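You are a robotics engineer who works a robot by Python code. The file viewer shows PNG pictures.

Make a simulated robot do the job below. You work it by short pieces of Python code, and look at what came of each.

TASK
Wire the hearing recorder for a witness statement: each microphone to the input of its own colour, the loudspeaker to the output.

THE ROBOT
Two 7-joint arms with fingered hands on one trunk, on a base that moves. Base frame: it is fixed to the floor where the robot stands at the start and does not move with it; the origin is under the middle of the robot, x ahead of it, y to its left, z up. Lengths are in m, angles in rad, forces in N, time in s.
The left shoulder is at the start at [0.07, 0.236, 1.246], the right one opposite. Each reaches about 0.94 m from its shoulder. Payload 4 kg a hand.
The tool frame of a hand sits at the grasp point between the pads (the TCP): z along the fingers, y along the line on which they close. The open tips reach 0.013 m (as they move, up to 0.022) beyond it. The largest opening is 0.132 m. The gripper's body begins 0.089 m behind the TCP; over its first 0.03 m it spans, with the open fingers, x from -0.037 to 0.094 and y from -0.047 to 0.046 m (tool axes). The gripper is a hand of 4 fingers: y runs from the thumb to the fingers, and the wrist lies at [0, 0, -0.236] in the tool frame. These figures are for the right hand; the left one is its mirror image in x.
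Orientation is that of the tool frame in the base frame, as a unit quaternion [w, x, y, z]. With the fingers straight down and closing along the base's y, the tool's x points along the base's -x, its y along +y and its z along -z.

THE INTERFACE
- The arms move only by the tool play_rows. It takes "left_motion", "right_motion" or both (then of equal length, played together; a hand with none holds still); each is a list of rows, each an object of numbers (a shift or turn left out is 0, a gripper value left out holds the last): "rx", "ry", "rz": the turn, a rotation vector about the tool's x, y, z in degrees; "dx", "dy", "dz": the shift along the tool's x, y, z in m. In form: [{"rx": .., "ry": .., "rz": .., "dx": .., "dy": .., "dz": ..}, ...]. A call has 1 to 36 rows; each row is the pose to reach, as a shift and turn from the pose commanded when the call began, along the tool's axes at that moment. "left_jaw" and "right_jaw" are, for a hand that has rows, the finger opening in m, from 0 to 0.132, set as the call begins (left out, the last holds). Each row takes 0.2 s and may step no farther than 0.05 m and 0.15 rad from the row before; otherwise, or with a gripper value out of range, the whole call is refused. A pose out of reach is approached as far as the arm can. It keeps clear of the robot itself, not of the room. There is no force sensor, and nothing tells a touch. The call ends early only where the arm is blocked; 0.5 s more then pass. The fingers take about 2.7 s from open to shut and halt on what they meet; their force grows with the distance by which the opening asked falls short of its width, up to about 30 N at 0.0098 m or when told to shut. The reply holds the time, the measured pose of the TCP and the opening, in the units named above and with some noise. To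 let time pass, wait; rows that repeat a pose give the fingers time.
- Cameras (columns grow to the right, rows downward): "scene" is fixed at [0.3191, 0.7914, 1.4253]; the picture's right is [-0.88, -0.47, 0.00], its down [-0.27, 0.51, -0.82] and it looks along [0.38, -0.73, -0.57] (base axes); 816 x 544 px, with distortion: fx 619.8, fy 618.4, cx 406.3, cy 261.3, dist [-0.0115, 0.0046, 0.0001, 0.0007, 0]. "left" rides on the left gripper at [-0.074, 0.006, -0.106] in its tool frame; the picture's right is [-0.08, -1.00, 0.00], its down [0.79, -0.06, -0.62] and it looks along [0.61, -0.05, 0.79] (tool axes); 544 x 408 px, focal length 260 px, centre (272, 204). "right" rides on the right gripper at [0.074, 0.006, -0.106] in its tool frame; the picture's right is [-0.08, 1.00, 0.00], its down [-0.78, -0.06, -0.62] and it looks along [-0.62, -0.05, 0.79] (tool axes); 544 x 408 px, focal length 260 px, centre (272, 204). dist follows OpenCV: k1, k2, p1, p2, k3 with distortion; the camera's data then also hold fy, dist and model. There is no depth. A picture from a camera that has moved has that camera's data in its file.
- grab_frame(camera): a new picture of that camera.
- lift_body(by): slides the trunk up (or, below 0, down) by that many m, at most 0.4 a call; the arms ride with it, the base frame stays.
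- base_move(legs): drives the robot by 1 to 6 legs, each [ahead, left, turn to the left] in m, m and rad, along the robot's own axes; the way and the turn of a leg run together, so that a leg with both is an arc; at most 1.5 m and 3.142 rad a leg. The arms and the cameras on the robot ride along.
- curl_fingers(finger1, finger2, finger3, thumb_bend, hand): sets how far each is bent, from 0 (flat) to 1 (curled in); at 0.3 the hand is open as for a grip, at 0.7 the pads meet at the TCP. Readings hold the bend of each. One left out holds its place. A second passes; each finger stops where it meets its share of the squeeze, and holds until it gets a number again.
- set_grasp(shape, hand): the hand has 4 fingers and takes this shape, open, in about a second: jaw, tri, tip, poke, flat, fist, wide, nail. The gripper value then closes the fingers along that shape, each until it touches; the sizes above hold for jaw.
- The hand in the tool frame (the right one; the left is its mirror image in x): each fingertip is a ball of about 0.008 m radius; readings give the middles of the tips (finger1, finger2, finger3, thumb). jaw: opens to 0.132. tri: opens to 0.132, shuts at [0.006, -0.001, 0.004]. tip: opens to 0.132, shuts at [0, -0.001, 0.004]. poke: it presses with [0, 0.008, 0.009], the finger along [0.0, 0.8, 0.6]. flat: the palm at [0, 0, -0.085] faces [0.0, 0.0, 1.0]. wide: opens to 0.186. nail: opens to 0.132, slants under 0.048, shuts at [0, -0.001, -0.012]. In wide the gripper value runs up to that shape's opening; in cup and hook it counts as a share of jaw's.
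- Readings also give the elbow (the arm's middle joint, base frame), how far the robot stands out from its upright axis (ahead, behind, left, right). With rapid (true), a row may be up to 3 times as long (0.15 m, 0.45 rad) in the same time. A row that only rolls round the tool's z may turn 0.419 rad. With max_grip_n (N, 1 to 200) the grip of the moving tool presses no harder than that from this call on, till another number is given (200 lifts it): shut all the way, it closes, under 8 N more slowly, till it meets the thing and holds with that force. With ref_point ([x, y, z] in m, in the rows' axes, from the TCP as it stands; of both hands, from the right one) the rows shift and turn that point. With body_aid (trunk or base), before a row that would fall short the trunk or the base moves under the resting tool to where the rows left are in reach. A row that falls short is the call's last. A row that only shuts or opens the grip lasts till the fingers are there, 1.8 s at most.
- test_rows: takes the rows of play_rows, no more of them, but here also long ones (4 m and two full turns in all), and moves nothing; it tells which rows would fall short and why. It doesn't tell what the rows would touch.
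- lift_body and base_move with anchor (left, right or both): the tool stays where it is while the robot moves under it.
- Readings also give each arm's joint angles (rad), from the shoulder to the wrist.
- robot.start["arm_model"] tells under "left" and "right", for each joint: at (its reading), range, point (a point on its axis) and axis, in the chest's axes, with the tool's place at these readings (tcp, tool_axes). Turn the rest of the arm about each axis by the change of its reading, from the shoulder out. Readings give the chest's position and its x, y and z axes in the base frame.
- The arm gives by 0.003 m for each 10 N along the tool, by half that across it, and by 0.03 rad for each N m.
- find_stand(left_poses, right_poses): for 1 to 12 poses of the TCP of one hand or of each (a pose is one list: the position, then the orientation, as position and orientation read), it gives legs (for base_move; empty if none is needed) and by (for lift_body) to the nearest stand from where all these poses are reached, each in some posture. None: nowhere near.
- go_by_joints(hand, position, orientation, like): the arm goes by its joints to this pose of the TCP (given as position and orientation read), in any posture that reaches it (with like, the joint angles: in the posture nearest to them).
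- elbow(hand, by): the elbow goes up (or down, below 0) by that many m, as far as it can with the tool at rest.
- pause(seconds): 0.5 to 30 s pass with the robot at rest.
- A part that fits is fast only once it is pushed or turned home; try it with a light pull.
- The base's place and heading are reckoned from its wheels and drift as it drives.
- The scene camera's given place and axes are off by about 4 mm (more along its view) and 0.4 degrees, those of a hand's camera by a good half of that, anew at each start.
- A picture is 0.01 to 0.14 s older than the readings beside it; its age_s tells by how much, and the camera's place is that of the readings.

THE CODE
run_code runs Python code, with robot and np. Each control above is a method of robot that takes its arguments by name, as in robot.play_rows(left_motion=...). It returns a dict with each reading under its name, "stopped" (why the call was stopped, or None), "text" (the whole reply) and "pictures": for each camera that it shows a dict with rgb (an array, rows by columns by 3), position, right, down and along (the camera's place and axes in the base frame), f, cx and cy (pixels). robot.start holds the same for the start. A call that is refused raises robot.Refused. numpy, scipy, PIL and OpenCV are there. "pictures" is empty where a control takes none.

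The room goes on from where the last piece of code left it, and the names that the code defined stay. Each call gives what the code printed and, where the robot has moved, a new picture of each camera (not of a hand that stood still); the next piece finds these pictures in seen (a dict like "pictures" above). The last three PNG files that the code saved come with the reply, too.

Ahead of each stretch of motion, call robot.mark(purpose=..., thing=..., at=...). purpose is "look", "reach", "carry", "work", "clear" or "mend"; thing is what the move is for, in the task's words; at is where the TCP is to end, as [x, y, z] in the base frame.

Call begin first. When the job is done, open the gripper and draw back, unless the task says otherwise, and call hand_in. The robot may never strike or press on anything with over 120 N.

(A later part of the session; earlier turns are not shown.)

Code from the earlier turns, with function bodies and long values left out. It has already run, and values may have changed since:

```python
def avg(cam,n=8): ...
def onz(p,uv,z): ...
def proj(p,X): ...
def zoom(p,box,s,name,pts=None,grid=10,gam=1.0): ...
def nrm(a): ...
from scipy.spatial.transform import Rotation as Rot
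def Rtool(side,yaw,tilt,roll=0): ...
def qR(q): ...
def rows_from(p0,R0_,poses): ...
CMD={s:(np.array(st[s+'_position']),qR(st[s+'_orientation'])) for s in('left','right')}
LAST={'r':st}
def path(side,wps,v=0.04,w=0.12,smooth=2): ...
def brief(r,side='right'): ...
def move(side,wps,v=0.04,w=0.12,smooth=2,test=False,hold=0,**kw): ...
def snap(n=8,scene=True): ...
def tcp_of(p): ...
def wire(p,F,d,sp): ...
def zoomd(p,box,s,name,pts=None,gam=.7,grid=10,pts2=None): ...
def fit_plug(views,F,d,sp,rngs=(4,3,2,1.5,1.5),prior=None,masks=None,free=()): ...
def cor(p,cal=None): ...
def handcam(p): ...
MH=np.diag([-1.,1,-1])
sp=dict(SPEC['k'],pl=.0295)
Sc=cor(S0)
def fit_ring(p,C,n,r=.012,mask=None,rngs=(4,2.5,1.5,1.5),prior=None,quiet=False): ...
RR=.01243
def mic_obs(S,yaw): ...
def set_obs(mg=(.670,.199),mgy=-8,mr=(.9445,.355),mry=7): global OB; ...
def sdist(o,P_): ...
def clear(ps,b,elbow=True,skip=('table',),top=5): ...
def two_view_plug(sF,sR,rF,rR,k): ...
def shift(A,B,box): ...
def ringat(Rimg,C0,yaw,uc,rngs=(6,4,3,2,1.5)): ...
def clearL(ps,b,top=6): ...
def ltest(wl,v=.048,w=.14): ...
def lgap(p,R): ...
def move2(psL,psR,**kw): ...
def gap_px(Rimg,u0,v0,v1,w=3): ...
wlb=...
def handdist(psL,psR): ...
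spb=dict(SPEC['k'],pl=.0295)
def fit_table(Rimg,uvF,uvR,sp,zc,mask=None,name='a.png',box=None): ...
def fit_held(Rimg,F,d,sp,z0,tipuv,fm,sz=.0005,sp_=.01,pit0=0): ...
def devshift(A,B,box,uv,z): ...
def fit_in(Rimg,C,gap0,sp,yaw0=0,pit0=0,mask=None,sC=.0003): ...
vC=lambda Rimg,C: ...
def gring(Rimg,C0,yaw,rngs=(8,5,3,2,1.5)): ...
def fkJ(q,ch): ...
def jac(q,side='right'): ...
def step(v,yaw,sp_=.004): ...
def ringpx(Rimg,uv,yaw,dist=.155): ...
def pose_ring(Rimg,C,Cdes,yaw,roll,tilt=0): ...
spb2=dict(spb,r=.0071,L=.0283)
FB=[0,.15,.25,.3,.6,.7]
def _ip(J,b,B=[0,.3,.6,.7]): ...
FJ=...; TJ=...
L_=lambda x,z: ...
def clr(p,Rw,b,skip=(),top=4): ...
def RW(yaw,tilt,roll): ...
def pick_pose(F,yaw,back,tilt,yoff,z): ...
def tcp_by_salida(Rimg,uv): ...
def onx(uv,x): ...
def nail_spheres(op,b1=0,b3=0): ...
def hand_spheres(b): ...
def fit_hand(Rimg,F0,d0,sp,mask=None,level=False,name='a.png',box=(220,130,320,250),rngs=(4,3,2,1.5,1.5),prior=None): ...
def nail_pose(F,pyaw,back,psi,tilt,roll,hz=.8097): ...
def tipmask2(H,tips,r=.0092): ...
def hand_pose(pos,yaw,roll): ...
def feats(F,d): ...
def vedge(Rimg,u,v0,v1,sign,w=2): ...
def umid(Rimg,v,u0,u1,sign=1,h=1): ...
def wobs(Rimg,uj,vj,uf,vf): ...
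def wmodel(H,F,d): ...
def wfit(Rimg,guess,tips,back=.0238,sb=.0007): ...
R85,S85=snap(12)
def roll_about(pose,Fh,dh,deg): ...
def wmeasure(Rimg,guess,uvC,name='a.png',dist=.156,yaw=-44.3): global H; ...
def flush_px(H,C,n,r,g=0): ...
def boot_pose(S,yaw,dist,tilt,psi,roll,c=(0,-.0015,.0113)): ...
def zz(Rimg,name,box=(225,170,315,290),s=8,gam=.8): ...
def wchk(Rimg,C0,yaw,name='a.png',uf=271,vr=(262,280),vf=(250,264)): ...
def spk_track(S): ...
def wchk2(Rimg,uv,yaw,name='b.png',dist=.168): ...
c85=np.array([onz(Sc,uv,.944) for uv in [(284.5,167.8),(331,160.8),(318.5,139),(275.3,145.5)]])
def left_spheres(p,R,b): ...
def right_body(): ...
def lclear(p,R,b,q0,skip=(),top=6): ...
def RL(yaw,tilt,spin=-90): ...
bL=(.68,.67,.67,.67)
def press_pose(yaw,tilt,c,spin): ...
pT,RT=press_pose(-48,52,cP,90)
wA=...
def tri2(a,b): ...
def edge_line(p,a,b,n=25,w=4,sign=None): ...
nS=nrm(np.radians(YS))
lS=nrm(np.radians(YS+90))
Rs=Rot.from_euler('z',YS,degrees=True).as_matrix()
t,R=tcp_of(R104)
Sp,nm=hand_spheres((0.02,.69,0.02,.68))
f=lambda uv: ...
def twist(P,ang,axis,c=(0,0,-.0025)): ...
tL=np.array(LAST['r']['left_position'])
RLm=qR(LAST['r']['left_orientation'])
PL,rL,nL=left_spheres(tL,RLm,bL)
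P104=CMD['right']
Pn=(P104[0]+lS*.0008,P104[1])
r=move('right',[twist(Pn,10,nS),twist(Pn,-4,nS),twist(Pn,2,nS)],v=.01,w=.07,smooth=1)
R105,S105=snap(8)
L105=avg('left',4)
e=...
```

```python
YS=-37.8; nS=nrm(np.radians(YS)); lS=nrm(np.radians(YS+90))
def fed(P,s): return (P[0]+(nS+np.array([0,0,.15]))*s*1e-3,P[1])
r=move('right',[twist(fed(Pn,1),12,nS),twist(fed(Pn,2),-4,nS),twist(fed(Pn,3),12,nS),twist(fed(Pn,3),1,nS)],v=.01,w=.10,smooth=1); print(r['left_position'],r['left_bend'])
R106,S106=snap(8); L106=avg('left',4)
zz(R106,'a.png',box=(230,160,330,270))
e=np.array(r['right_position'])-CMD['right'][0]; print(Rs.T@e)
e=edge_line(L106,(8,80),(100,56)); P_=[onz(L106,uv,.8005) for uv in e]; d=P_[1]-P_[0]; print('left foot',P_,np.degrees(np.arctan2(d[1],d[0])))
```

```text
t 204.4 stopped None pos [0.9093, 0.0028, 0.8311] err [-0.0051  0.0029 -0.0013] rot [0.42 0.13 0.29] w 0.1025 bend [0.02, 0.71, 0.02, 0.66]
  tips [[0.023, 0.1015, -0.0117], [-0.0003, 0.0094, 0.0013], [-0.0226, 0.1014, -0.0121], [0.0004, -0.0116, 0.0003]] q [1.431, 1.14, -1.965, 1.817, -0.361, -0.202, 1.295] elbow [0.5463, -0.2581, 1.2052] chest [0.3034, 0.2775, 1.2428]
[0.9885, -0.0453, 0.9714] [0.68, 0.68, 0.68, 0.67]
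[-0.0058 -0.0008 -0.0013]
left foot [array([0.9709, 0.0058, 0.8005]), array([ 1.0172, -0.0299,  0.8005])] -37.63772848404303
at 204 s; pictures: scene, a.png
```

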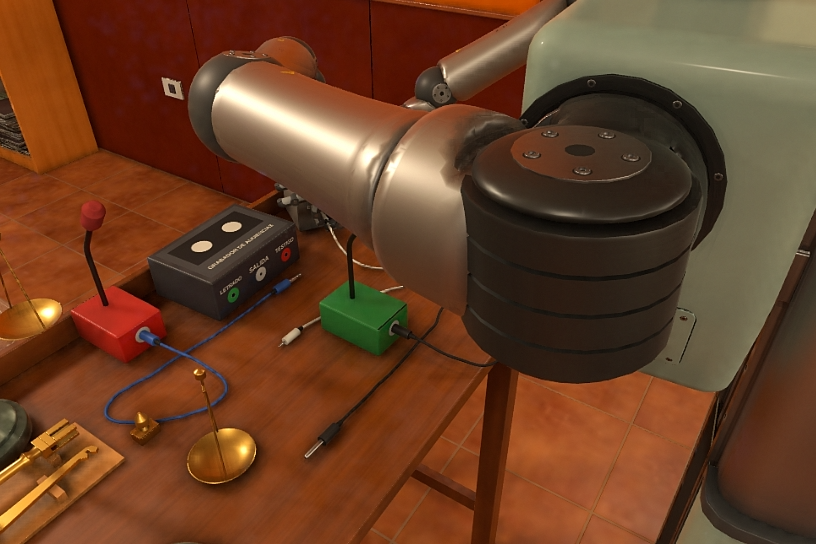

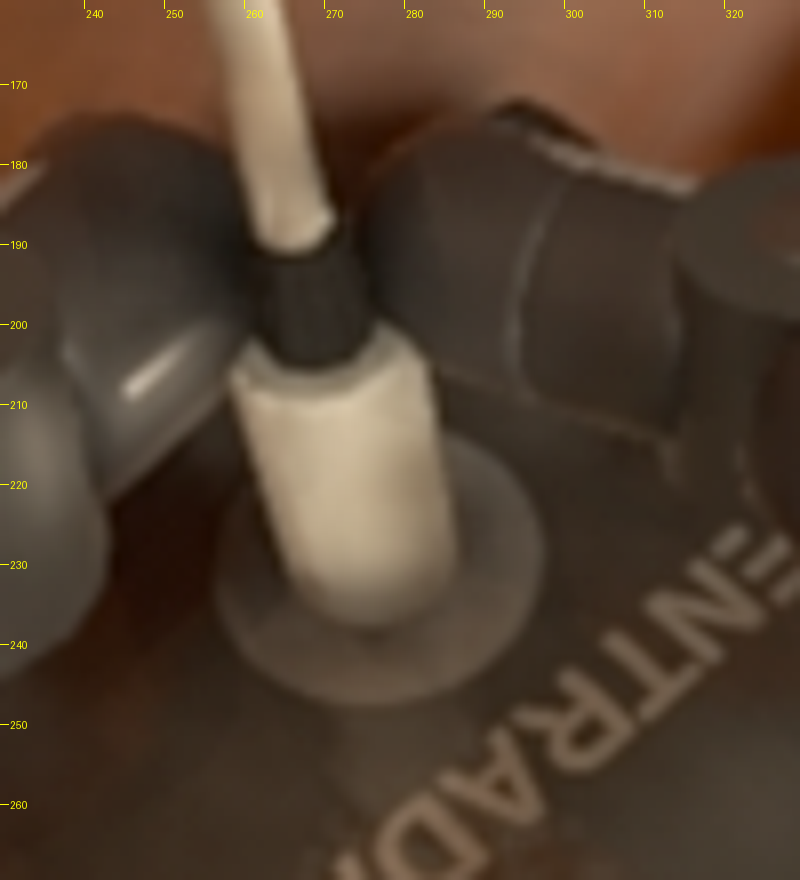

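```python
C106,g106=wchk2(R106,(276.5,231),-37,'b.png')
I=R106['rgb'].astype(float)[:,274:279].mean(1).sum(1); print(np.c_[np.arange(228,252),I[228:252].round(0)].T)
I=R105['rgb'].astype(float)[:,275:280].mean(1).sum(1); print(np.c_[np.arange(228,252),I[228:252].round(0)].T)
```

```text
ring [ 0.0334  0.0009 -0.0084] rms 0.06 n 26
   world [ 0.9361 -0.0189  0.8286] err [-0.0054  0.0025 -0.0029]
ring bottom 247.67 front 237.52 px 10.15 flush 9.67 gap mm 0.5 C [ 0.0334  0.0009 -0.0084]
axis at x=0 [ 0.     -0.0011  0.0001] 0.034527796213207965
[[228. 229. 230. 231. 232. 233. 234. 235. 236. 237. 238. 239. 240. 241. 242. 243. 244. 245. 246. 247. 248. 249. 250. 251.]
 [418. 401. 376. 344. 309. 275. 242. 221. 204. 181. 131. 110. 122. 137. 147. 164. 176. 183. 192. 184. 137. 124. 129. 129.]]
[[228. 229. 230. 231. 232. 233. 234. 235. 236. 237. 238. 239. 240. 241. 242. 243. 244. 245. 246. 247. 248. 249. 250. 251.]
 [399. 390. 376. 359. 341. 320. 298. 283. 272. 246. 157.  98. 104. 119. 133. 149. 162. 168. 172. 175. 175. 157. 122. 112.]]
at 204 s; pictures: b.png
```

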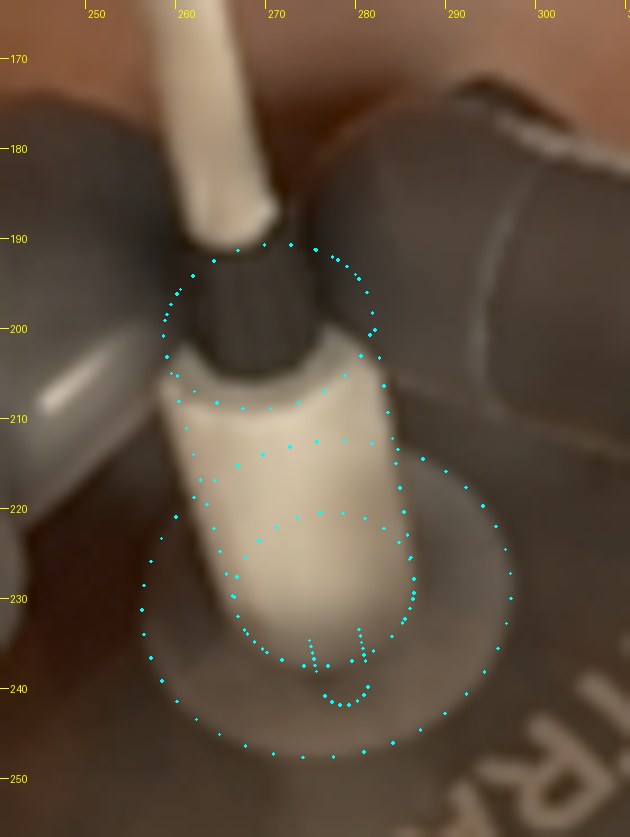

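```python
r=move('right',[twist(fed(Pn,4.5),12,nS),twist(fed(Pn,4.5),0,nS)],v=.01,w=.10,smooth=1); print(r['left_position'],r['left_bend'])
R107,S107=snap(8); L107=avg('left',4)
e=np.array(r['right_position'])-CMD['right'][0]; print(Rs.T@e)
e=edge_line(L107,(8,80),(100,56)); P_=[onz(L107,uv,.8005) for uv in e]; d=P_[1]-P_[0]; print('left foot',P_,np.degrees(np.arctan2(d[1],d[0])))
C107,g107=wchk2(R107,(276,230),-37,'b.png',dist=.163)
```

```text
t 205.8 stopped None pos [0.9105, 0.0012, 0.83] err [-0.0051  0.0022 -0.0026] rot [0.39 0.32 0.09] w 0.1026 bend [0.02, 0.71, 0.02, 0.66]
  tips [[0.023, 0.1015, -0.0117], [-0.0003, 0.0094, 0.0013], [-0.0226, 0.1014, -0.0121], [-0.0006, -0.013, 0.001]] q [1.429, 1.134, -1.946, 1.813, -0.394, -0.208, 1.304] elbow [0.5452, -0.2599, 1.2051] chest [0.3037, 0.2779, 1.2428]
[0.9885, -0.0452, 0.9715] [0.68, 0.68, 0.68, 0.67]
[-0.0054 -0.0014 -0.0026]
left foot [array([0.9709, 0.0061, 0.8005]), array([ 1.0176, -0.0292,  0.8005])] -37.04035466789917
ring [ 0.0321  0.0009 -0.0083] rms 0.06 n 25
   world [ 0.9377 -0.0189  0.8285] err [-0.0041  0.0026 -0.0031]
ring bottom 246.25 front 236.5 px 9.75 flush 9.7 gap mm 0.1 C [ 0.0321  0.0009 -0.0083]
axis at x=0 [ 0.     -0.001  -0.0002] 0.03321172906561787
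at 206 s; pictures: scene, b.png
```

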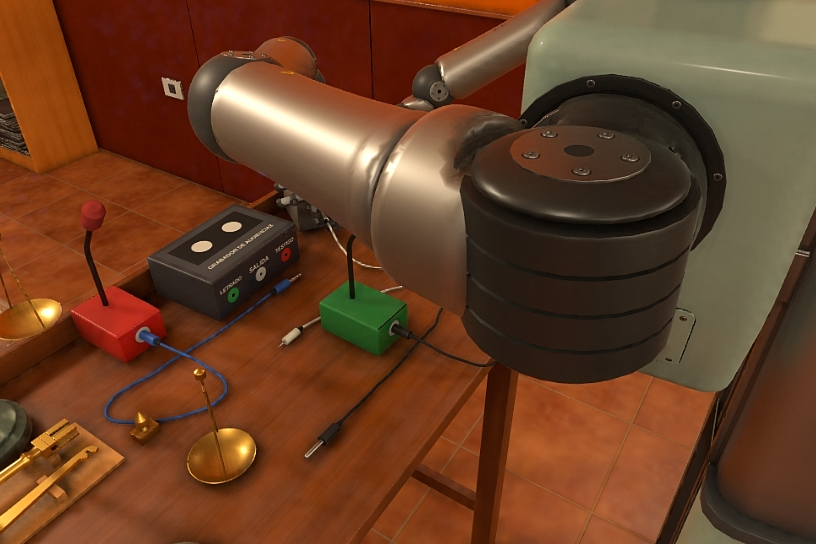

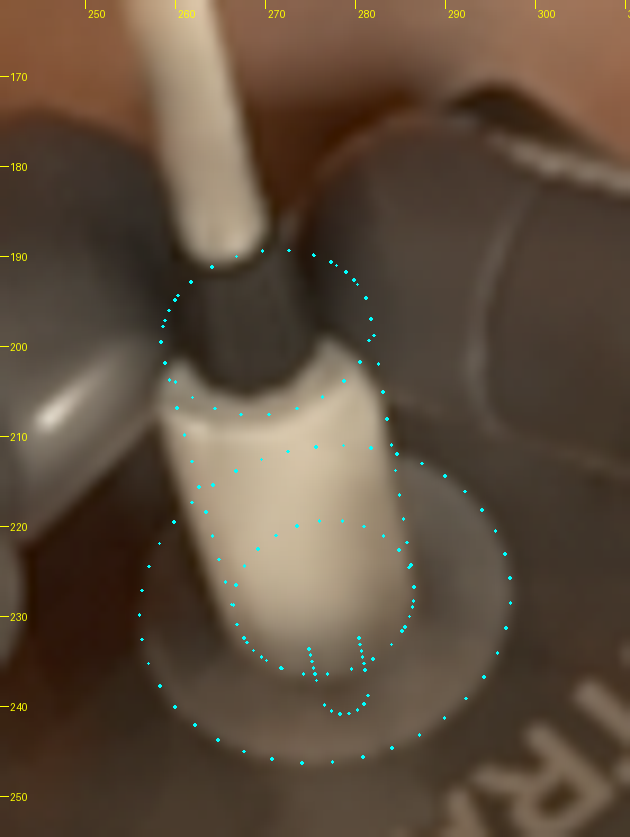

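```python
robot.mark(purpose='clear',thing='loudspeaker cable plug',at=list(map(float,CMD['right'][0]-nS*0.005)))
r=step([-4.6,-0.3,-1.4],YS,.012)
r=robot.curl_fingers(finger2=.62,thumb_bend=.62,hand='right'); LAST['r']=r; brief(r)
R108,S108=snap(8)
C108,g108=wchk2(R108,(276,231),-37,'b.png',dist=.163)
```

```text
t 206.3 stopped None pos [0.9105, 0.0015, 0.8315] err [-0.0013 -0.0001  0.0003] rot [ 0.03 -0.05 -0.02] w 0.1025 bend [0.02, 0.71, 0.02, 0.66]
  tips [[0.023, 0.1015, -0.0117], [-0.0003, 0.0094, 0.0013], [-0.0226, 0.1014, -0.0121], [-0.0002, -0.0117, 0.0014]] q [1.426, 1.136, -1.944, 1.822, -0.393, -0.225, 1.3] elbow [0.5453, -0.259, 1.206] chest [0.3041, 0.2759, 1.2418]
t 208.3 stopped None pos [0.911, -0.0006, 0.8288] err [-0.0008 -0.0022 -0.0024] rot [-0.14 -0.08 -0.03] w 0.113 bend [0.02, 0.62, 0.02, 0.62]
  tips [[0.023, 0.1015, -0.0117], [-0.0003, 0.0207, 0.0049], [-0.0226, 0.1014, -0.0121], [0.0005, -0.0238, 0.0046]] q [1.426, 1.134, -1.944, 1.819, -0.393, -0.227, 1.299] elbow [0.5482, -0.2585, 1.2068] chest [0.304, 0.2755, 1.2417]
ring [ 0.0304  0.0013 -0.0081] rms 0.07 n 25
   world [ 0.9365 -0.0202  0.83  ] err [-0.0004 -0.0028 -0.0007]
ring bottom 244.48 front 227.28 px 17.2 flush 9.79 gap mm 8.1 C [ 0.0304  0.0013 -0.0081]
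axis at x=0 [ 0.     -0.0004 -0.0004] 0.03136758779830245
at 208 s; pictures: scene, right, b.png
```

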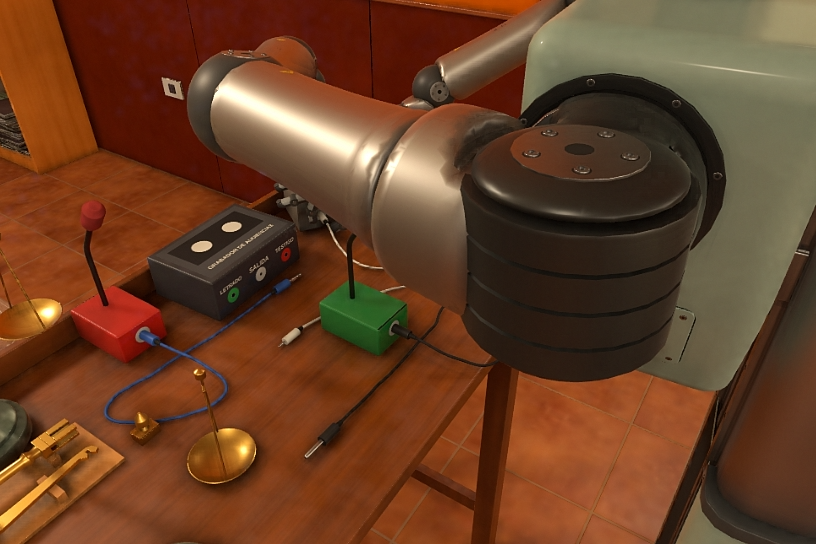

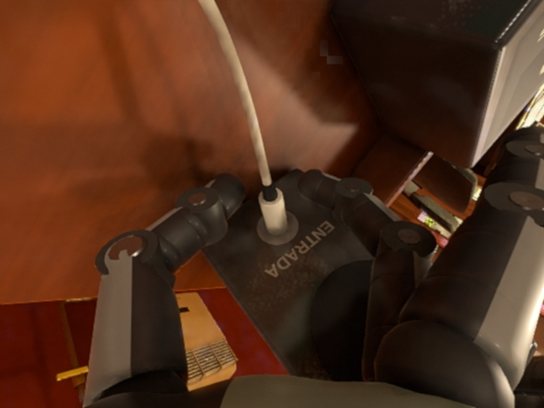

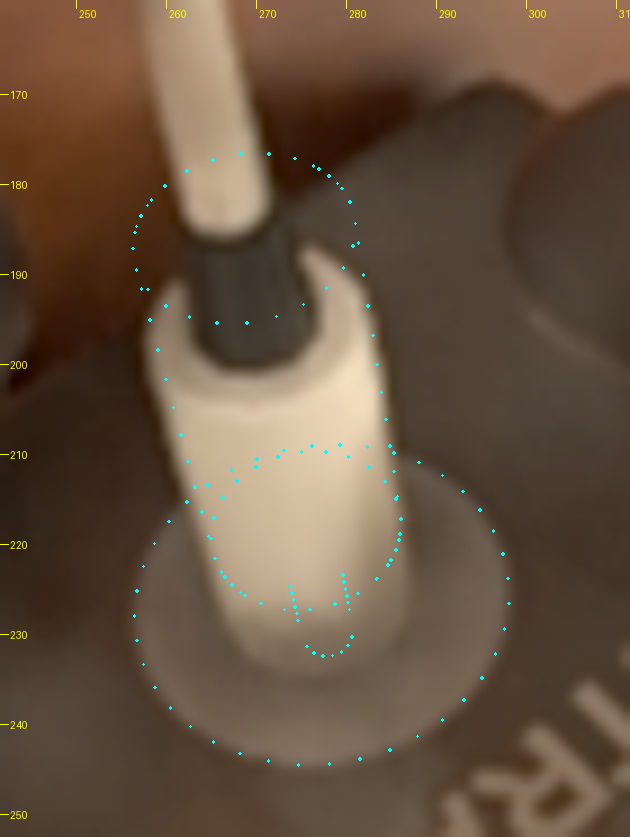

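```python
I=R108['rgb'].astype(float)[:,274:279].mean(1).sum(1); print(np.c_[np.arange(226,248),I[226:248].round(0)].T); print(244.48-vedge(R108,276,231.5,238,-1))
wBack=[(pT+[0,0,.012],RT),(pT+[-.004,.004,.03],RT)]+wA[::-1][1:6]+wlb[-3:]
# first rows: slow unloading, then the way back
p0,R0=CMD['left']; ps0=[(pT+[0,0,z],RT) for z in (-.002,.004,.012)]
CMD['left']=ps0[-1]; ps1=path('left',wBack[1:],.045,.14,2); CMD['left']=(p0,R0)
ps=ps0+ps1; rows=rows_from(p0,R0,ps); tr=robot.test_rows(left_motion=rows)['text']; print(len(ps),tr)
q=np.array(LAST['r']['left_joint angles']); best={}
for i,(p,R) in enumerate(ps):
    q,e,el,o=lclear(p,R,bL,q,top=4)
    for d,k,n_ in o:
        if k not in best or d<best[k][0]: best[k]=(d,n_,i)
print(sorted(best.items(),key=lambda kv:kv[1][0])[:8]); psBack=ps
```

```text
[[226. 227. 228. 229. 230. 231. 232. 233. 234. 235. 236. 237. 238. 239. 240. 241. 242. 243. 244. 245. 246. 247.]
 [407. 365. 317. 280. 247. 226. 216. 207. 196. 167. 167. 184. 193. 202. 217. 226. 233. 240. 226. 163. 138. 142.]]
10.029999999999319
33 every row is in reach
left fingertips at the last pose, as now bent (base frame): [[0.393, 0.626, 0.544], [0.387, 0.604, 0.546], [0.382, 0.582, 0.548], [0.412, 0.598, 0.548]]
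[('spk', (-2, 'f2', 0)), ('R_f3', (14, 'f3', 0)), ('stem', (38, 'cam', 16)), ('ghead', (43, 'f3', 14)), ('gneck2', (55, 'f3', 14)), ('table', (59, 'th', 25)), ('gneck', (67, 'f3', 13)), ('R_f1', (84, 'f3', 6))]
at 208 s; pictures: scene
```

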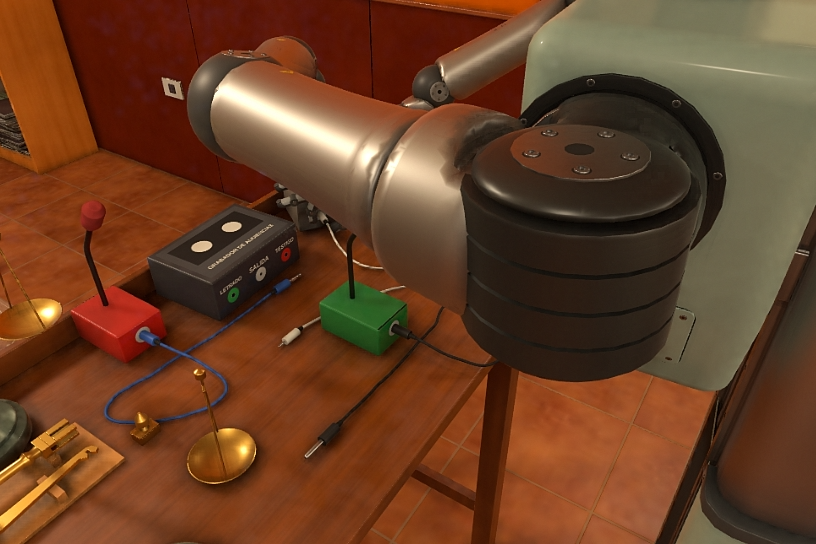

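```python
S108b=avg('scene',12)
robot.mark(purpose='clear',thing='loudspeaker, left hand',at=[0.4,0.6,0.55])
r=robot.play_rows(left_motion=rows_from(*CMD['left'],psBack)); CMD['left']=psBack[-1]; LAST['r']=r; brief(r,'left'); brief(r,'right')
R109,S109=snap(8)
print(spk_track(S109))
zoom(S108b,(230,190,530,480),4,'a.png',gam=.7,grid=20)
zoom(S109,(200,120,420,360),5,'b.png',gam=.7,grid=20)
```

```text
t 215.4 stopped None pos [0.3989, 0.6021, 0.5529] err [-0.0011  0.0021  0.0029] rot [ 0.07 -0.18 -0.04] w 0.0082 bend [0.67, 0.67, 0.67, 0.67]
  tips [[-0.0231, 0.012, 0.005], [0.0002, 0.0121, 0.0058], [0.0236, 0.0124, 0.006], [0.0002, -0.0129, 0.0027]] q [0.517, 1.141, -2.108, 1.876, -0.024, -0.592, -1.609] elbow [0.4371, 0.8191, 1.0862] chest [0.3042, 0.2793, 1.2425]
t 215.4 stopped None pos [0.9123, -0.0, 0.8292] err [ 0.0005 -0.0016 -0.002 ] rot [-0.17  0.09 -0.12] w 0.113 bend [0.02, 0.62, 0.02, 0.62]
  tips [[0.023, 0.1015, -0.0117], [-0.0003, 0.0207, 0.0049], [-0.0226, 0.1014, -0.0121], [0.0005, -0.0238, 0.0046]] q [1.449, 1.131, -1.976, 1.817, -0.38, -0.222, 1.306] elbow [0.5489, -0.259, 1.2119] chest [0.3042, 0.2793, 1.2425]
(array([ 0.0063, -0.0314,  0.    ]), 0.923)
at 215 s; pictures: scene, left, a.png, b.png
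```

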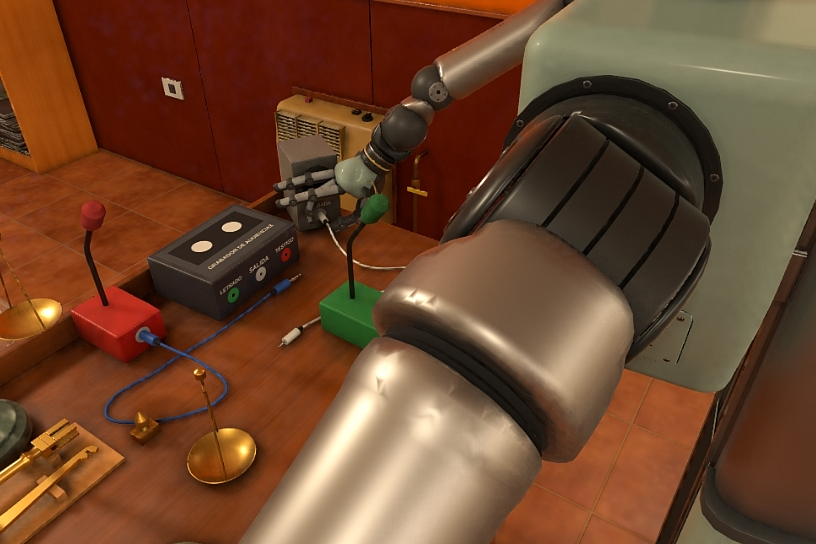

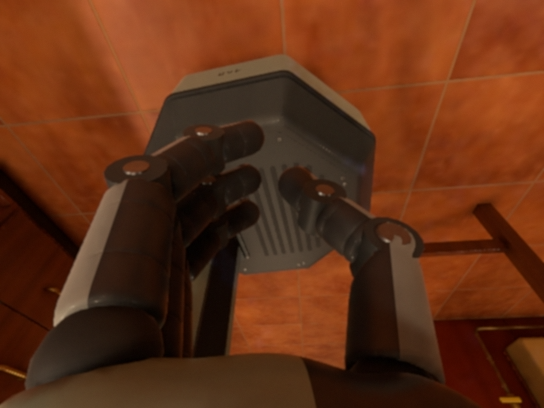

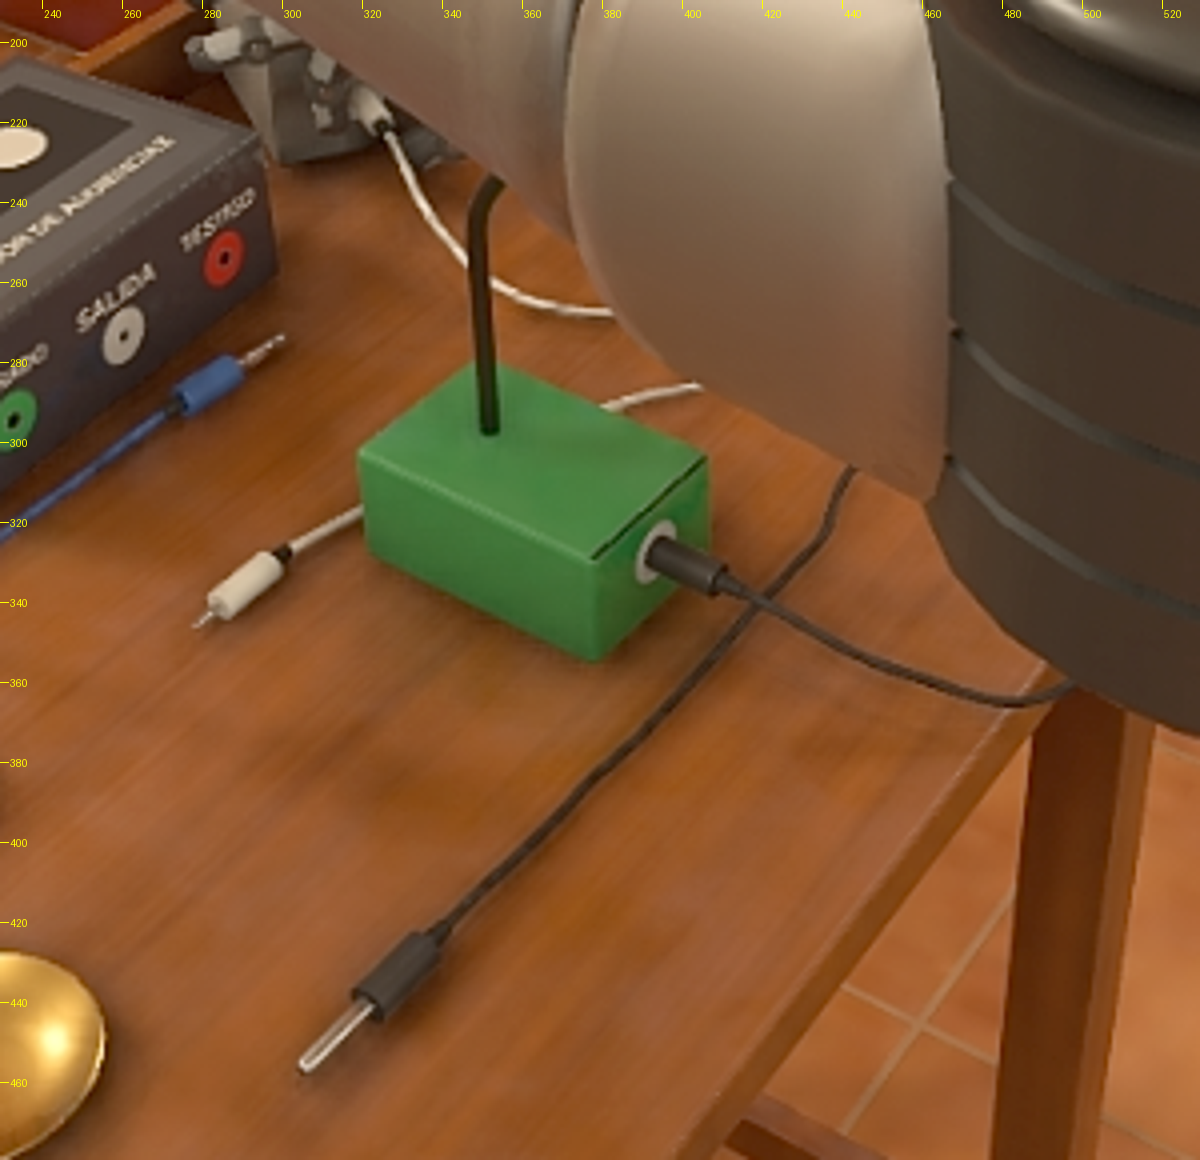

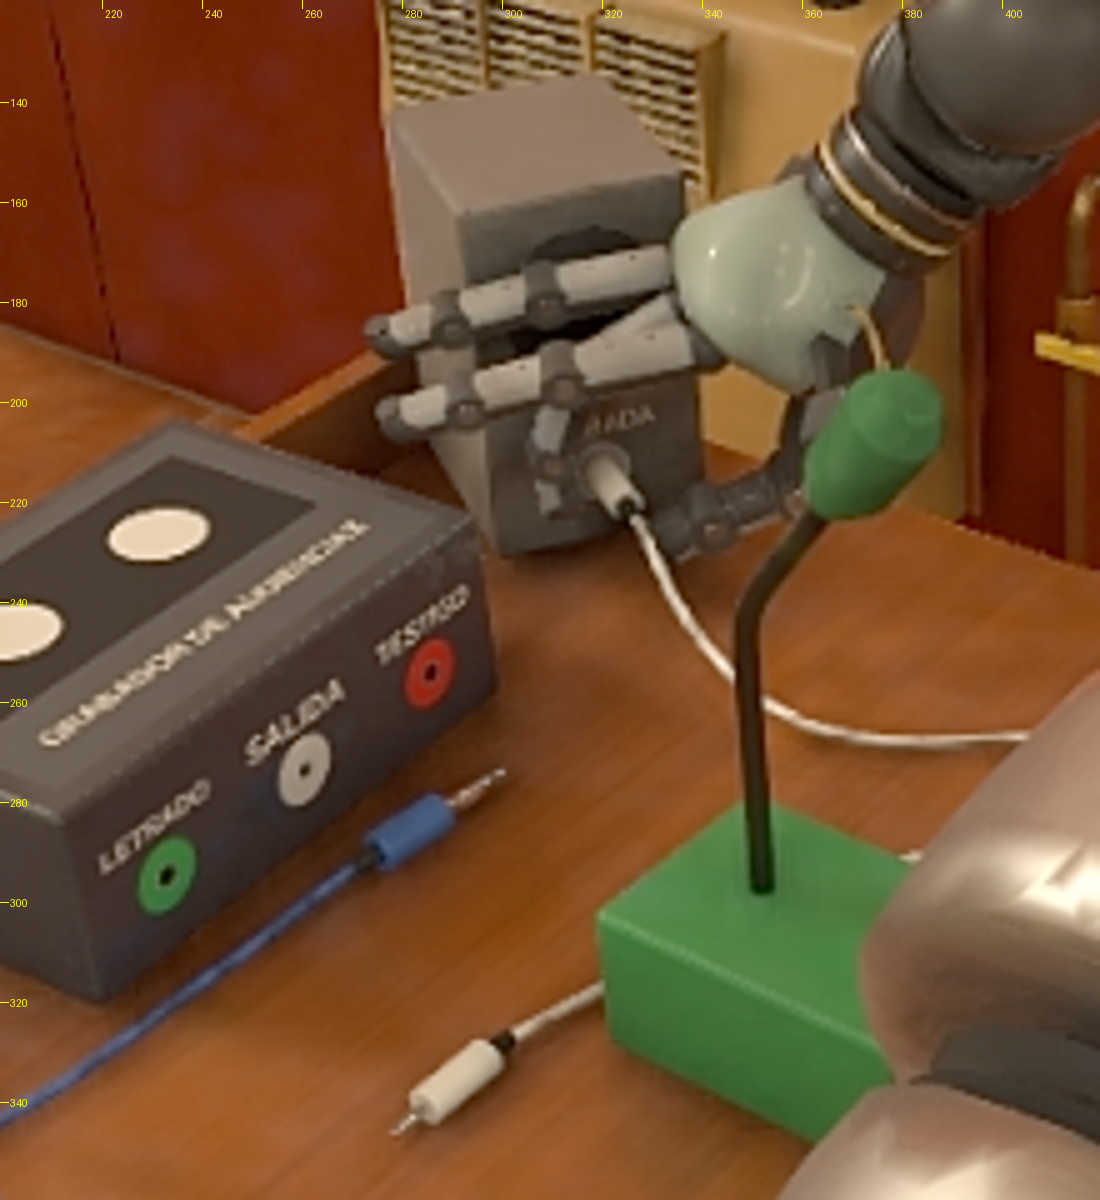

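```python
c109=np.array([onz(Sc,uv,.944) for uv in [(292.3,162),(336,154.2),(319,133.6),(277.3,141.7)]]); print(c109.mean(0),c85.mean(0))
Sst=robot.start['pictures']['scene']; print('speaker start vs S85',devshift(Sst,S85,(286,158,327,178),(305,165),.94))
print(FB); 
for i,b in enumerate(FB): print(b,FJ[i].round(4).tolist(),TJ[i].round(4).tolist())
def trace(S,pts,z=.803): return np.array([onz(Sc,uv,z) for uv in pts]).round(3)
print('blue',trace(S109,[(272,291),(240,316),(200,343),(180,356),(150,373),(118,393),(106,411),(115,421),(160,420),(200,412),(222,396),(226,381),(205,365)]))
print('white',trace(S109,[(301,327),(320,317),(381,291),(404,286),(382,268),(360,266),(345,253)]))
print('black',trace(S109,[(340,423),(380,383),(418,342),(436,322),(443,306),(480,365),(450,355)]))
print(spb,spb2,sp)
```

```text
[ 0.9729 -0.0503  0.944 ] [ 0.9655 -0.0283  0.944 ]
speaker start vs S85 (array([-0.0002, -0.0001,  0.    ]), 0.988)
[0, 0.15, 0.25, 0.3, 0.6, 0.7]
0 [[0.103, 0.0125], [0.087, 0.034], [0.066, 0.058]] [[-0.105, 0.013], [-0.09, 0.033], [-0.068, 0.055]]
0.15 [[0.09, 0.001], [0.0758, 0.029], [0.0598, 0.0555]] [[-0.0905, 0.0045], [-0.0785, 0.0265], [-0.0618, 0.0515]]
0.25 [[0.08, -0.0033], [0.0682, 0.0257], [0.0557, 0.0538]] [[-0.0808, -0.0012], [-0.0708, 0.0222], [-0.0576, 0.0492]]
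0.3 [[0.074, -0.005], [0.0645, 0.024], [0.0536, 0.053]] [[-0.076, -0.004], [-0.067, 0.02], [-0.0555, 0.048]]
0.6 [[0.024, -0.0055], [0.036, 0.018], [0.045, 0.048]] [[-0.026, -0.004], [-0.033, 0.017], [-0.047, 0.045]]
0.7 [[0.008, -0.0055], [0.024, 0.016], [0.04, 0.047]] [[-0.01, -0.003], [-0.0205, 0.0157], [-0.0385, 0.043]]
blue [[0.891 0.184 0.803]
 [0.895 0.257 0.803]
 [0.907 0.333 0.803]
 [0.913 0.367 0.803]
 [0.925 0.411 0.803]
 [0.934 0.458 0.803]
 [0.923 0.488 0.803]
 [0.899 0.494 0.803]
 [0.85  0.466 0.803]
 [0.814 0.432 0.803]
 [0.808 0.398 0.803]
 [0.821 0.374 0.803]
 [0.868 0.364 0.803]]
white [[0.797 0.235 0.803]
 [0.785 0.202 0.803]
 [0.734 0.102 0.803]
 [0.707 0.072 0.803]
 [0.764 0.045 0.803]
 [0.801 0.057 0.803]
 [0.845 0.035 0.803]]
black [[0.645 0.364 0.803]
 [0.634 0.28  0.803]
 [0.626 0.183 0.803]
 [0.622 0.13  0.803]
 [0.629 0.09  0.803]
 [0.528 0.185 0.803]
 [0.573 0.186 0.803]]
{'r': 0.0067, 'L': 0.027, 'pr': 0.003175, 'pl': 0.0303} {'r': 0.0071, 'L': 0.0283, 'pr': 0.003175, 'pl': 0.0303} {'r': 0.0067, 'L': 0.027, 'pr': 0.003175, 'pl': 0.0295}
at 215 s; pictures: none, as the robot has not moved
```

```python
Sx=dict(Sc); Sx['rgb']=S109['rgb']
Fb=np.array([.876,.156,.8078]); db=nrm(np.radians(-100))
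Fb2,db2,_,E=fit_plug([Sx],Fb,db,spb2,rngs=(3,2,1.5),prior=lambda F,d:np.array([(F[2]-.8078)/.0003,d[2]/.004]))
zoomd(Sx,(255,255,315,305),14,'a.png',wire(Sx,Fb2,db2,spb2))
OB['b1']=('cap',Fb2,Fb2-db2*.028,.0072); OB['w1']=('cap',np.array([.937,-.019,.83]),np.array([.937,-.019,.83])-nS*.04,.006)
print(OB['rec'])
def face_x(y): return .9125+(y-.1861)*np.tan(np.radians(2.3))
YB=-94; Rg=Rtool('right',YB,0,0)
g=Fb2-db2*.020; pg=np.array([face_x(g[1])-.0775,g[1]+.003,.8156]); print('grip',g,pg)
bR=(.35,.35,.35,.66)
print(clr(pg,Rg@MH,bR,top=8))
p0,R0=CMD['right']; up=-R0[:,2]
wR=[(p0+up*.03-nS*.008,R0),(p0+up*.055-nS*.03+[0,0,.02],Rtool('right',-44,9,28)),((.845,.08,.915),Rtool('right',-68,3,8)),(np.r_[pg[:2],.90],Rg)]
ps=move('right',wR,v=.035,w=.13,test=True); clear(ps,(.02,.62,.02,.62),top=7)
CMDs=CMD['right']; CMD['right']=ps[-1]; ps2=path('right',[(pg,Rg)],.02); CMD['right']=CMDs
print(robot.test_rows(right_motion=rows_from(*CMDs,ps+ps2))['text']); clear(ps2,bR)
```

```text
F [0.8777 0.1567 0.8078] yaw -97.59 pitch -0.01 rms 0.24 {}
('box', array([0.9787, 0.182 , 0.838 ]), array([[ 0.9992,  0.0393,  0.    ],
       [-0.0393,  0.9992, -0.    ],
       [-0.    ,  0.    ,  1.    ]]), array([0.0685, 0.0995, 0.0375]))
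grip [0.8804 0.1765 0.8078] [0.8346 0.1795 0.8156]
[(1.0, 'rec', 'f1'), (1.7, 'rec', 'f2'), (2.0, 'table', 'f1'), (2.0, 'table', 'f2'), (2.0, 'table', 'f3'), (2.4, 'rec', 'f3'), (3.7, 'table', 'th'), (4.7, 'b1', 'f2')]
12 every row is in reach
right fingertips at the last pose, as now bent (base frame): [[0.938, 0.194, 0.911], [0.856, 0.177, 0.894], [0.935, 0.148, 0.911], [0.812, 0.18, 0.895]]
12 [('spk', (0.009, 'f3', 0)), ('w1', (0.01, 'th', 0)), ('rec', (0.0275, 'f1', 11)), ('gneck', (0.0386, 'th', 11)), ('gneck2', (0.0389, 'th', 11)), ('gbase', (0.0584, 'th', 11)), ('ghead', (0.0691, 'palm', 10))]
every row is in reach
right fingertips at the last pose, as now bent (base frame): [[0.938, 0.194, 0.827], [0.856, 0.177, 0.81], [0.935, 0.148, 0.827], [0.812, 0.18, 0.811]]
6 [('rec', (0.001, 'f1', 1)), ('b1', (0.0047, 'f2', 5)), ('gbase', (0.0184, 'th', 5)), ('gneck', (0.042, 'th', 0)), ('gneck2', (0.0438, 'th', 0))]
at 215 s; pictures: scene, a.png
```

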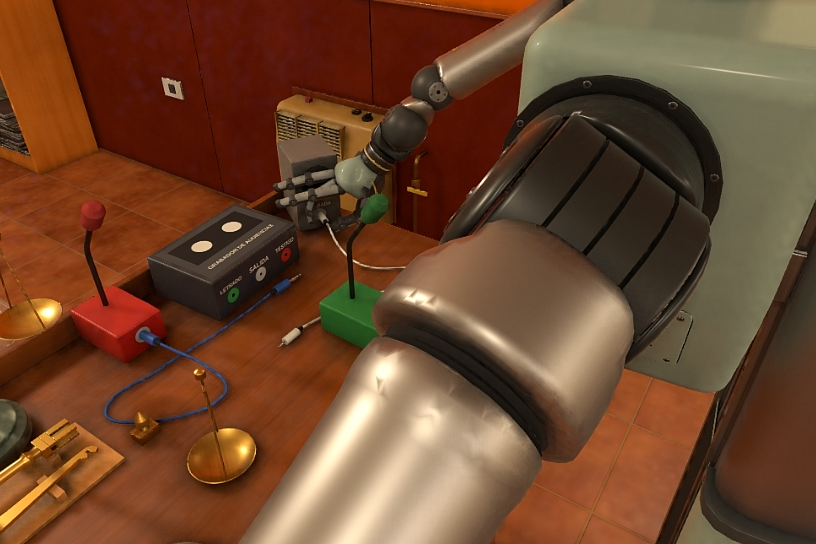

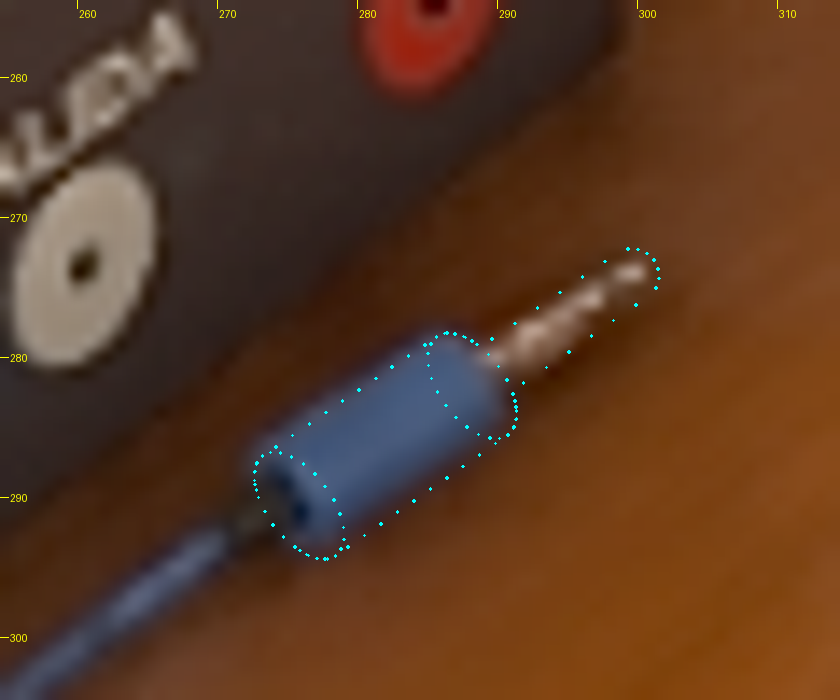

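```python
YB=-92.5; Rg=Rtool('right',YB,0,0); pg=np.array([.8338,.1795,.8156])
wR[-1]=(np.r_[pg[:2],.895],Rg)
robot.mark(purpose='reach',thing="red microphone's cable, free plug",at=list(map(float,pg)))
r=move('right',wR,v=.035,w=.13)
r=robot.curl_fingers(finger1=.35,finger2=.35,finger3=.35,thumb_bend=.64,hand='right'); LAST['r']=r; brief(r)
R110,S110=snap(8)
zoom(R110,(0,0,544,408),2,'a.png',gam=.7,grid=40)
```

```text
t 218.8 stopped None pos [0.8347, 0.179, 0.8935] err [ 0.0009 -0.0005 -0.0015] rot [ 0.16 -0.   -0.01] w 0.1129 bend [0.02, 0.62, 0.02, 0.62]
  tips [[0.023, 0.1015, -0.0117], [-0.0003, 0.0207, 0.0049], [-0.0226, 0.1014, -0.0121], [0.0005, -0.0238, 0.0046]] q [1.716, 0.408, -1.887, 1.67, -1.299, 0.106, 2.876] elbow [0.7038, -0.0676, 1.2807] chest [0.3063, 0.2803, 1.2413]
t 220.0 stopped None pos [0.8347, 0.1791, 0.8936] err [ 0.0009 -0.0004 -0.0014] rot [ 0.16 -0.   -0.01] w 0.0815 bend [0.3, 0.35, 0.31, 0.64]
  tips [[0.0224, 0.0748, 0.0044], [0.0007, 0.0647, 0.0041], [-0.0223, 0.0732, 0.0046], [-0.0006, -0.0197, 0.003]] q [1.716, 0.408, -1.887, 1.67, -1.299, 0.106, 2.876] elbow [0.7038, -0.0676, 1.2807] chest [0.3063, 0.2804, 1.2413]
at 220 s; pictures: scene, right, a.png
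```

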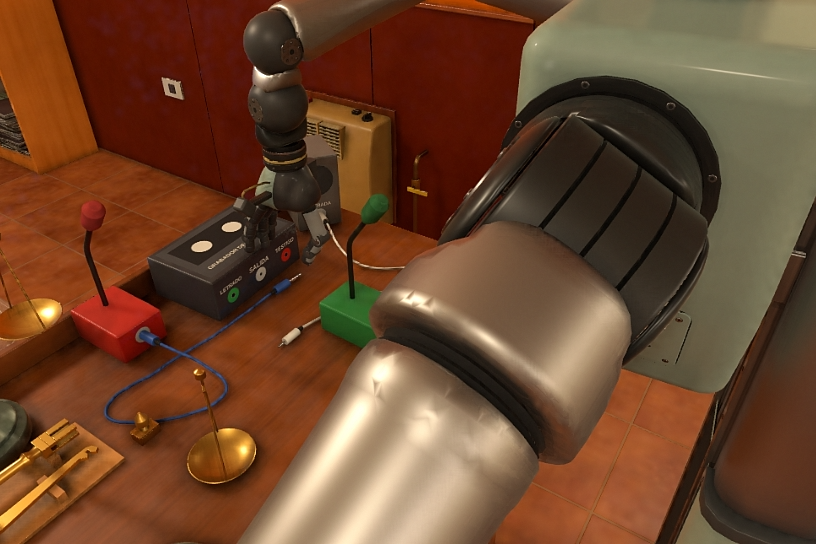

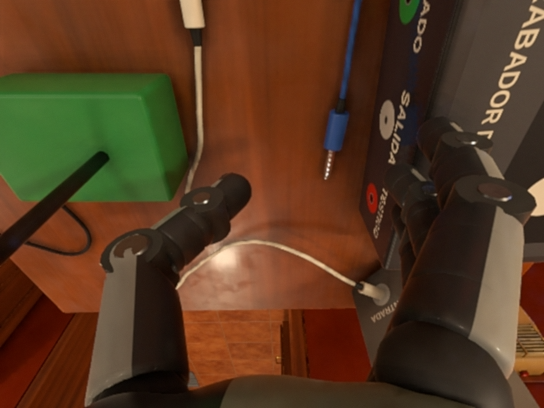

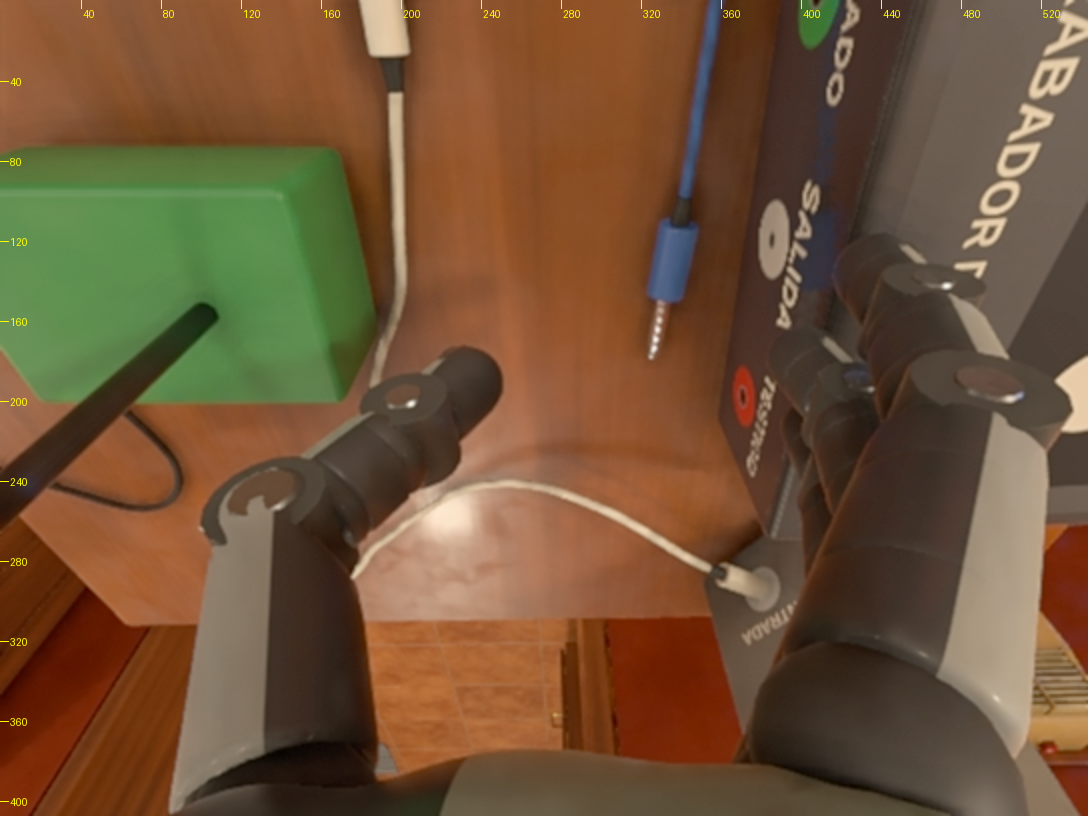

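```python
H=handcam(R110)
pts=[proj(H,np.array([-.023,y,-.0045])) for y in (.0748,.0657)]+[proj(H,np.array([0,.0647,-.0041]))]; print(pts)
Fb,db=fit_table(R110,(332,148),(338,111),spb2,.8078,name='a.png')
Hc=cor(R110); t,R=tcp_of(R110); print('tcp',t)
print('face foot',[onz(Hc,uv,.8005) for uv in [(360,208),(372,100),(382,20)]])
nR=nrm(np.radians(-2.3))
for nm_,c0 in (('sal',(.9125,.1861,.83)),('red',(.910,.122,.83))):
    C,e=fit_ring(Hc,c0,nR,r=RR,prior=lambda c:np.array([(c[2]-.83)/.0005])); print(nm_,C)
zoom(R110,(370,90,500,230),6,'b.png',pts=pts,gam=.7)
```

```text
[array([434.7113, 134.061 ]), array([413.778 , 135.5434]), array([400.0513, 179.6178])]
len 0.02919982069806908
F [0.8783 0.1557 0.8058] yaw -99.5 pitch -0.0 rms 0.25 {}
tcp [0.832  0.1784 0.8927]
face foot [array([0.9079, 0.0845, 0.8005]), array([0.9077, 0.1872, 0.8005]), array([0.9083, 0.2356, 0.8005])]
ring [0.9128 0.1869 0.83  ] rms 0.54 n 22
sal [0.9128 0.1869 0.83  ]
ring [0.9105 0.1214 0.83  ] rms 0.22 n 20
red [0.9105 0.1214 0.83  ]
at 220 s; pictures: a.png, b.png
```

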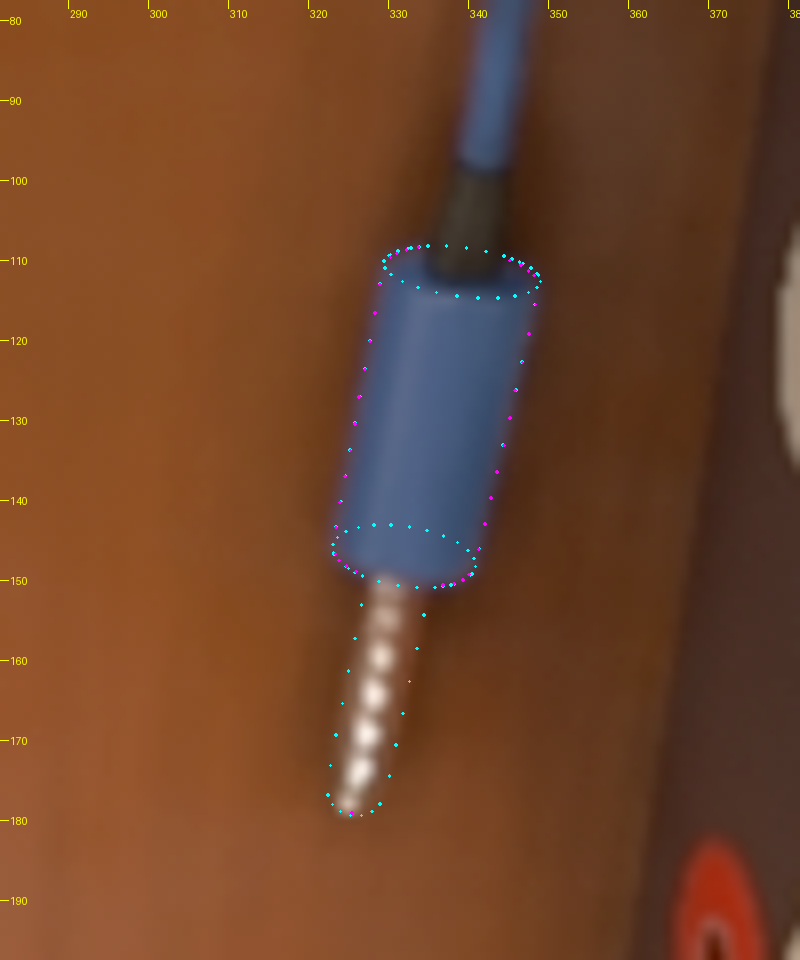

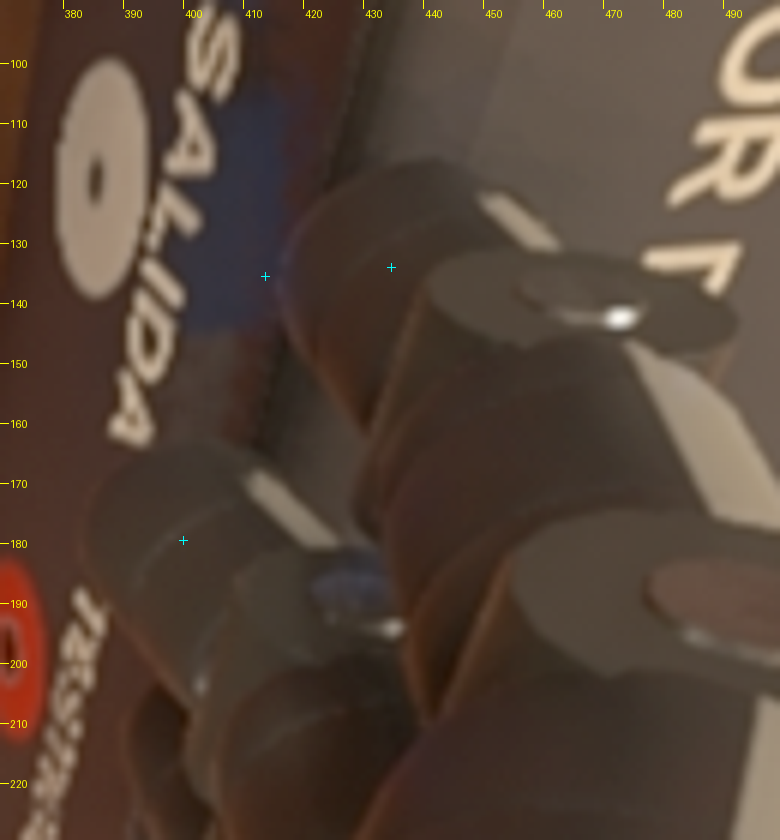

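```python
print('top edge',[onz(Hc,uv,.8755)-t for uv in [(430,93),(413,163)]])
p0,R0=CMD['right']; pg=p0+np.array([.0025,-.0025,0]); pg[2]=.816
ps=[(p0+[-.002,0,0],Rg),(p0+[-.002,-.001,-.002],Rg),(p0+[0,-.001,-.012],Rg),(p0+[.001,-.002,-.028],Rg),(np.r_[pg[:2]-[.0005,0],.85],Rg),(np.r_[pg[:2],.836],Rg)]
r=robot.play_rows(right_motion=rows_from(p0,R0,ps)); CMD['right']=ps[-1]; LAST['r']=r; brief(r)
R111,S111=snap(8)
Hc=cor(R111); t,R=tcp_of(R111); uvF=proj(Hc,Fb); uvR=proj(Hc,Fb-db*.028); print(uvF,uvR,t)
zoom(R111,(300,100,480,260),5,'b.png',gam=.7,pts=[uvF,uvR])
```

```text
top edge [array([ 0.0761,  0.0338, -0.0172]), array([ 0.0761, -0.002 , -0.0172])]
t 221.7 stopped None pos [0.8344, 0.1736, 0.8343] err [-0.0019 -0.0034 -0.0017] rot [ 0.08 -0.08  0.23] w 0.0738 bend [0.35, 0.35, 0.35, 0.64]
  tips [[0.0237, 0.0666, 0.0061], [0.0007, 0.0647, 0.0041], [-0.0224, 0.067, 0.0054], [-0.0001, -0.0192, 0.0038]] q [1.616, 0.391, -1.948, 1.609, -1.206, 0.026, 2.833] elbow [0.7043, -0.0633, 1.2472] chest [0.3049, 0.2796, 1.2438]
[349.4255 186.3794] [361.205  144.2465] [0.8319 0.1762 0.8332]
at 222 s; pictures: scene, right, b.png
```

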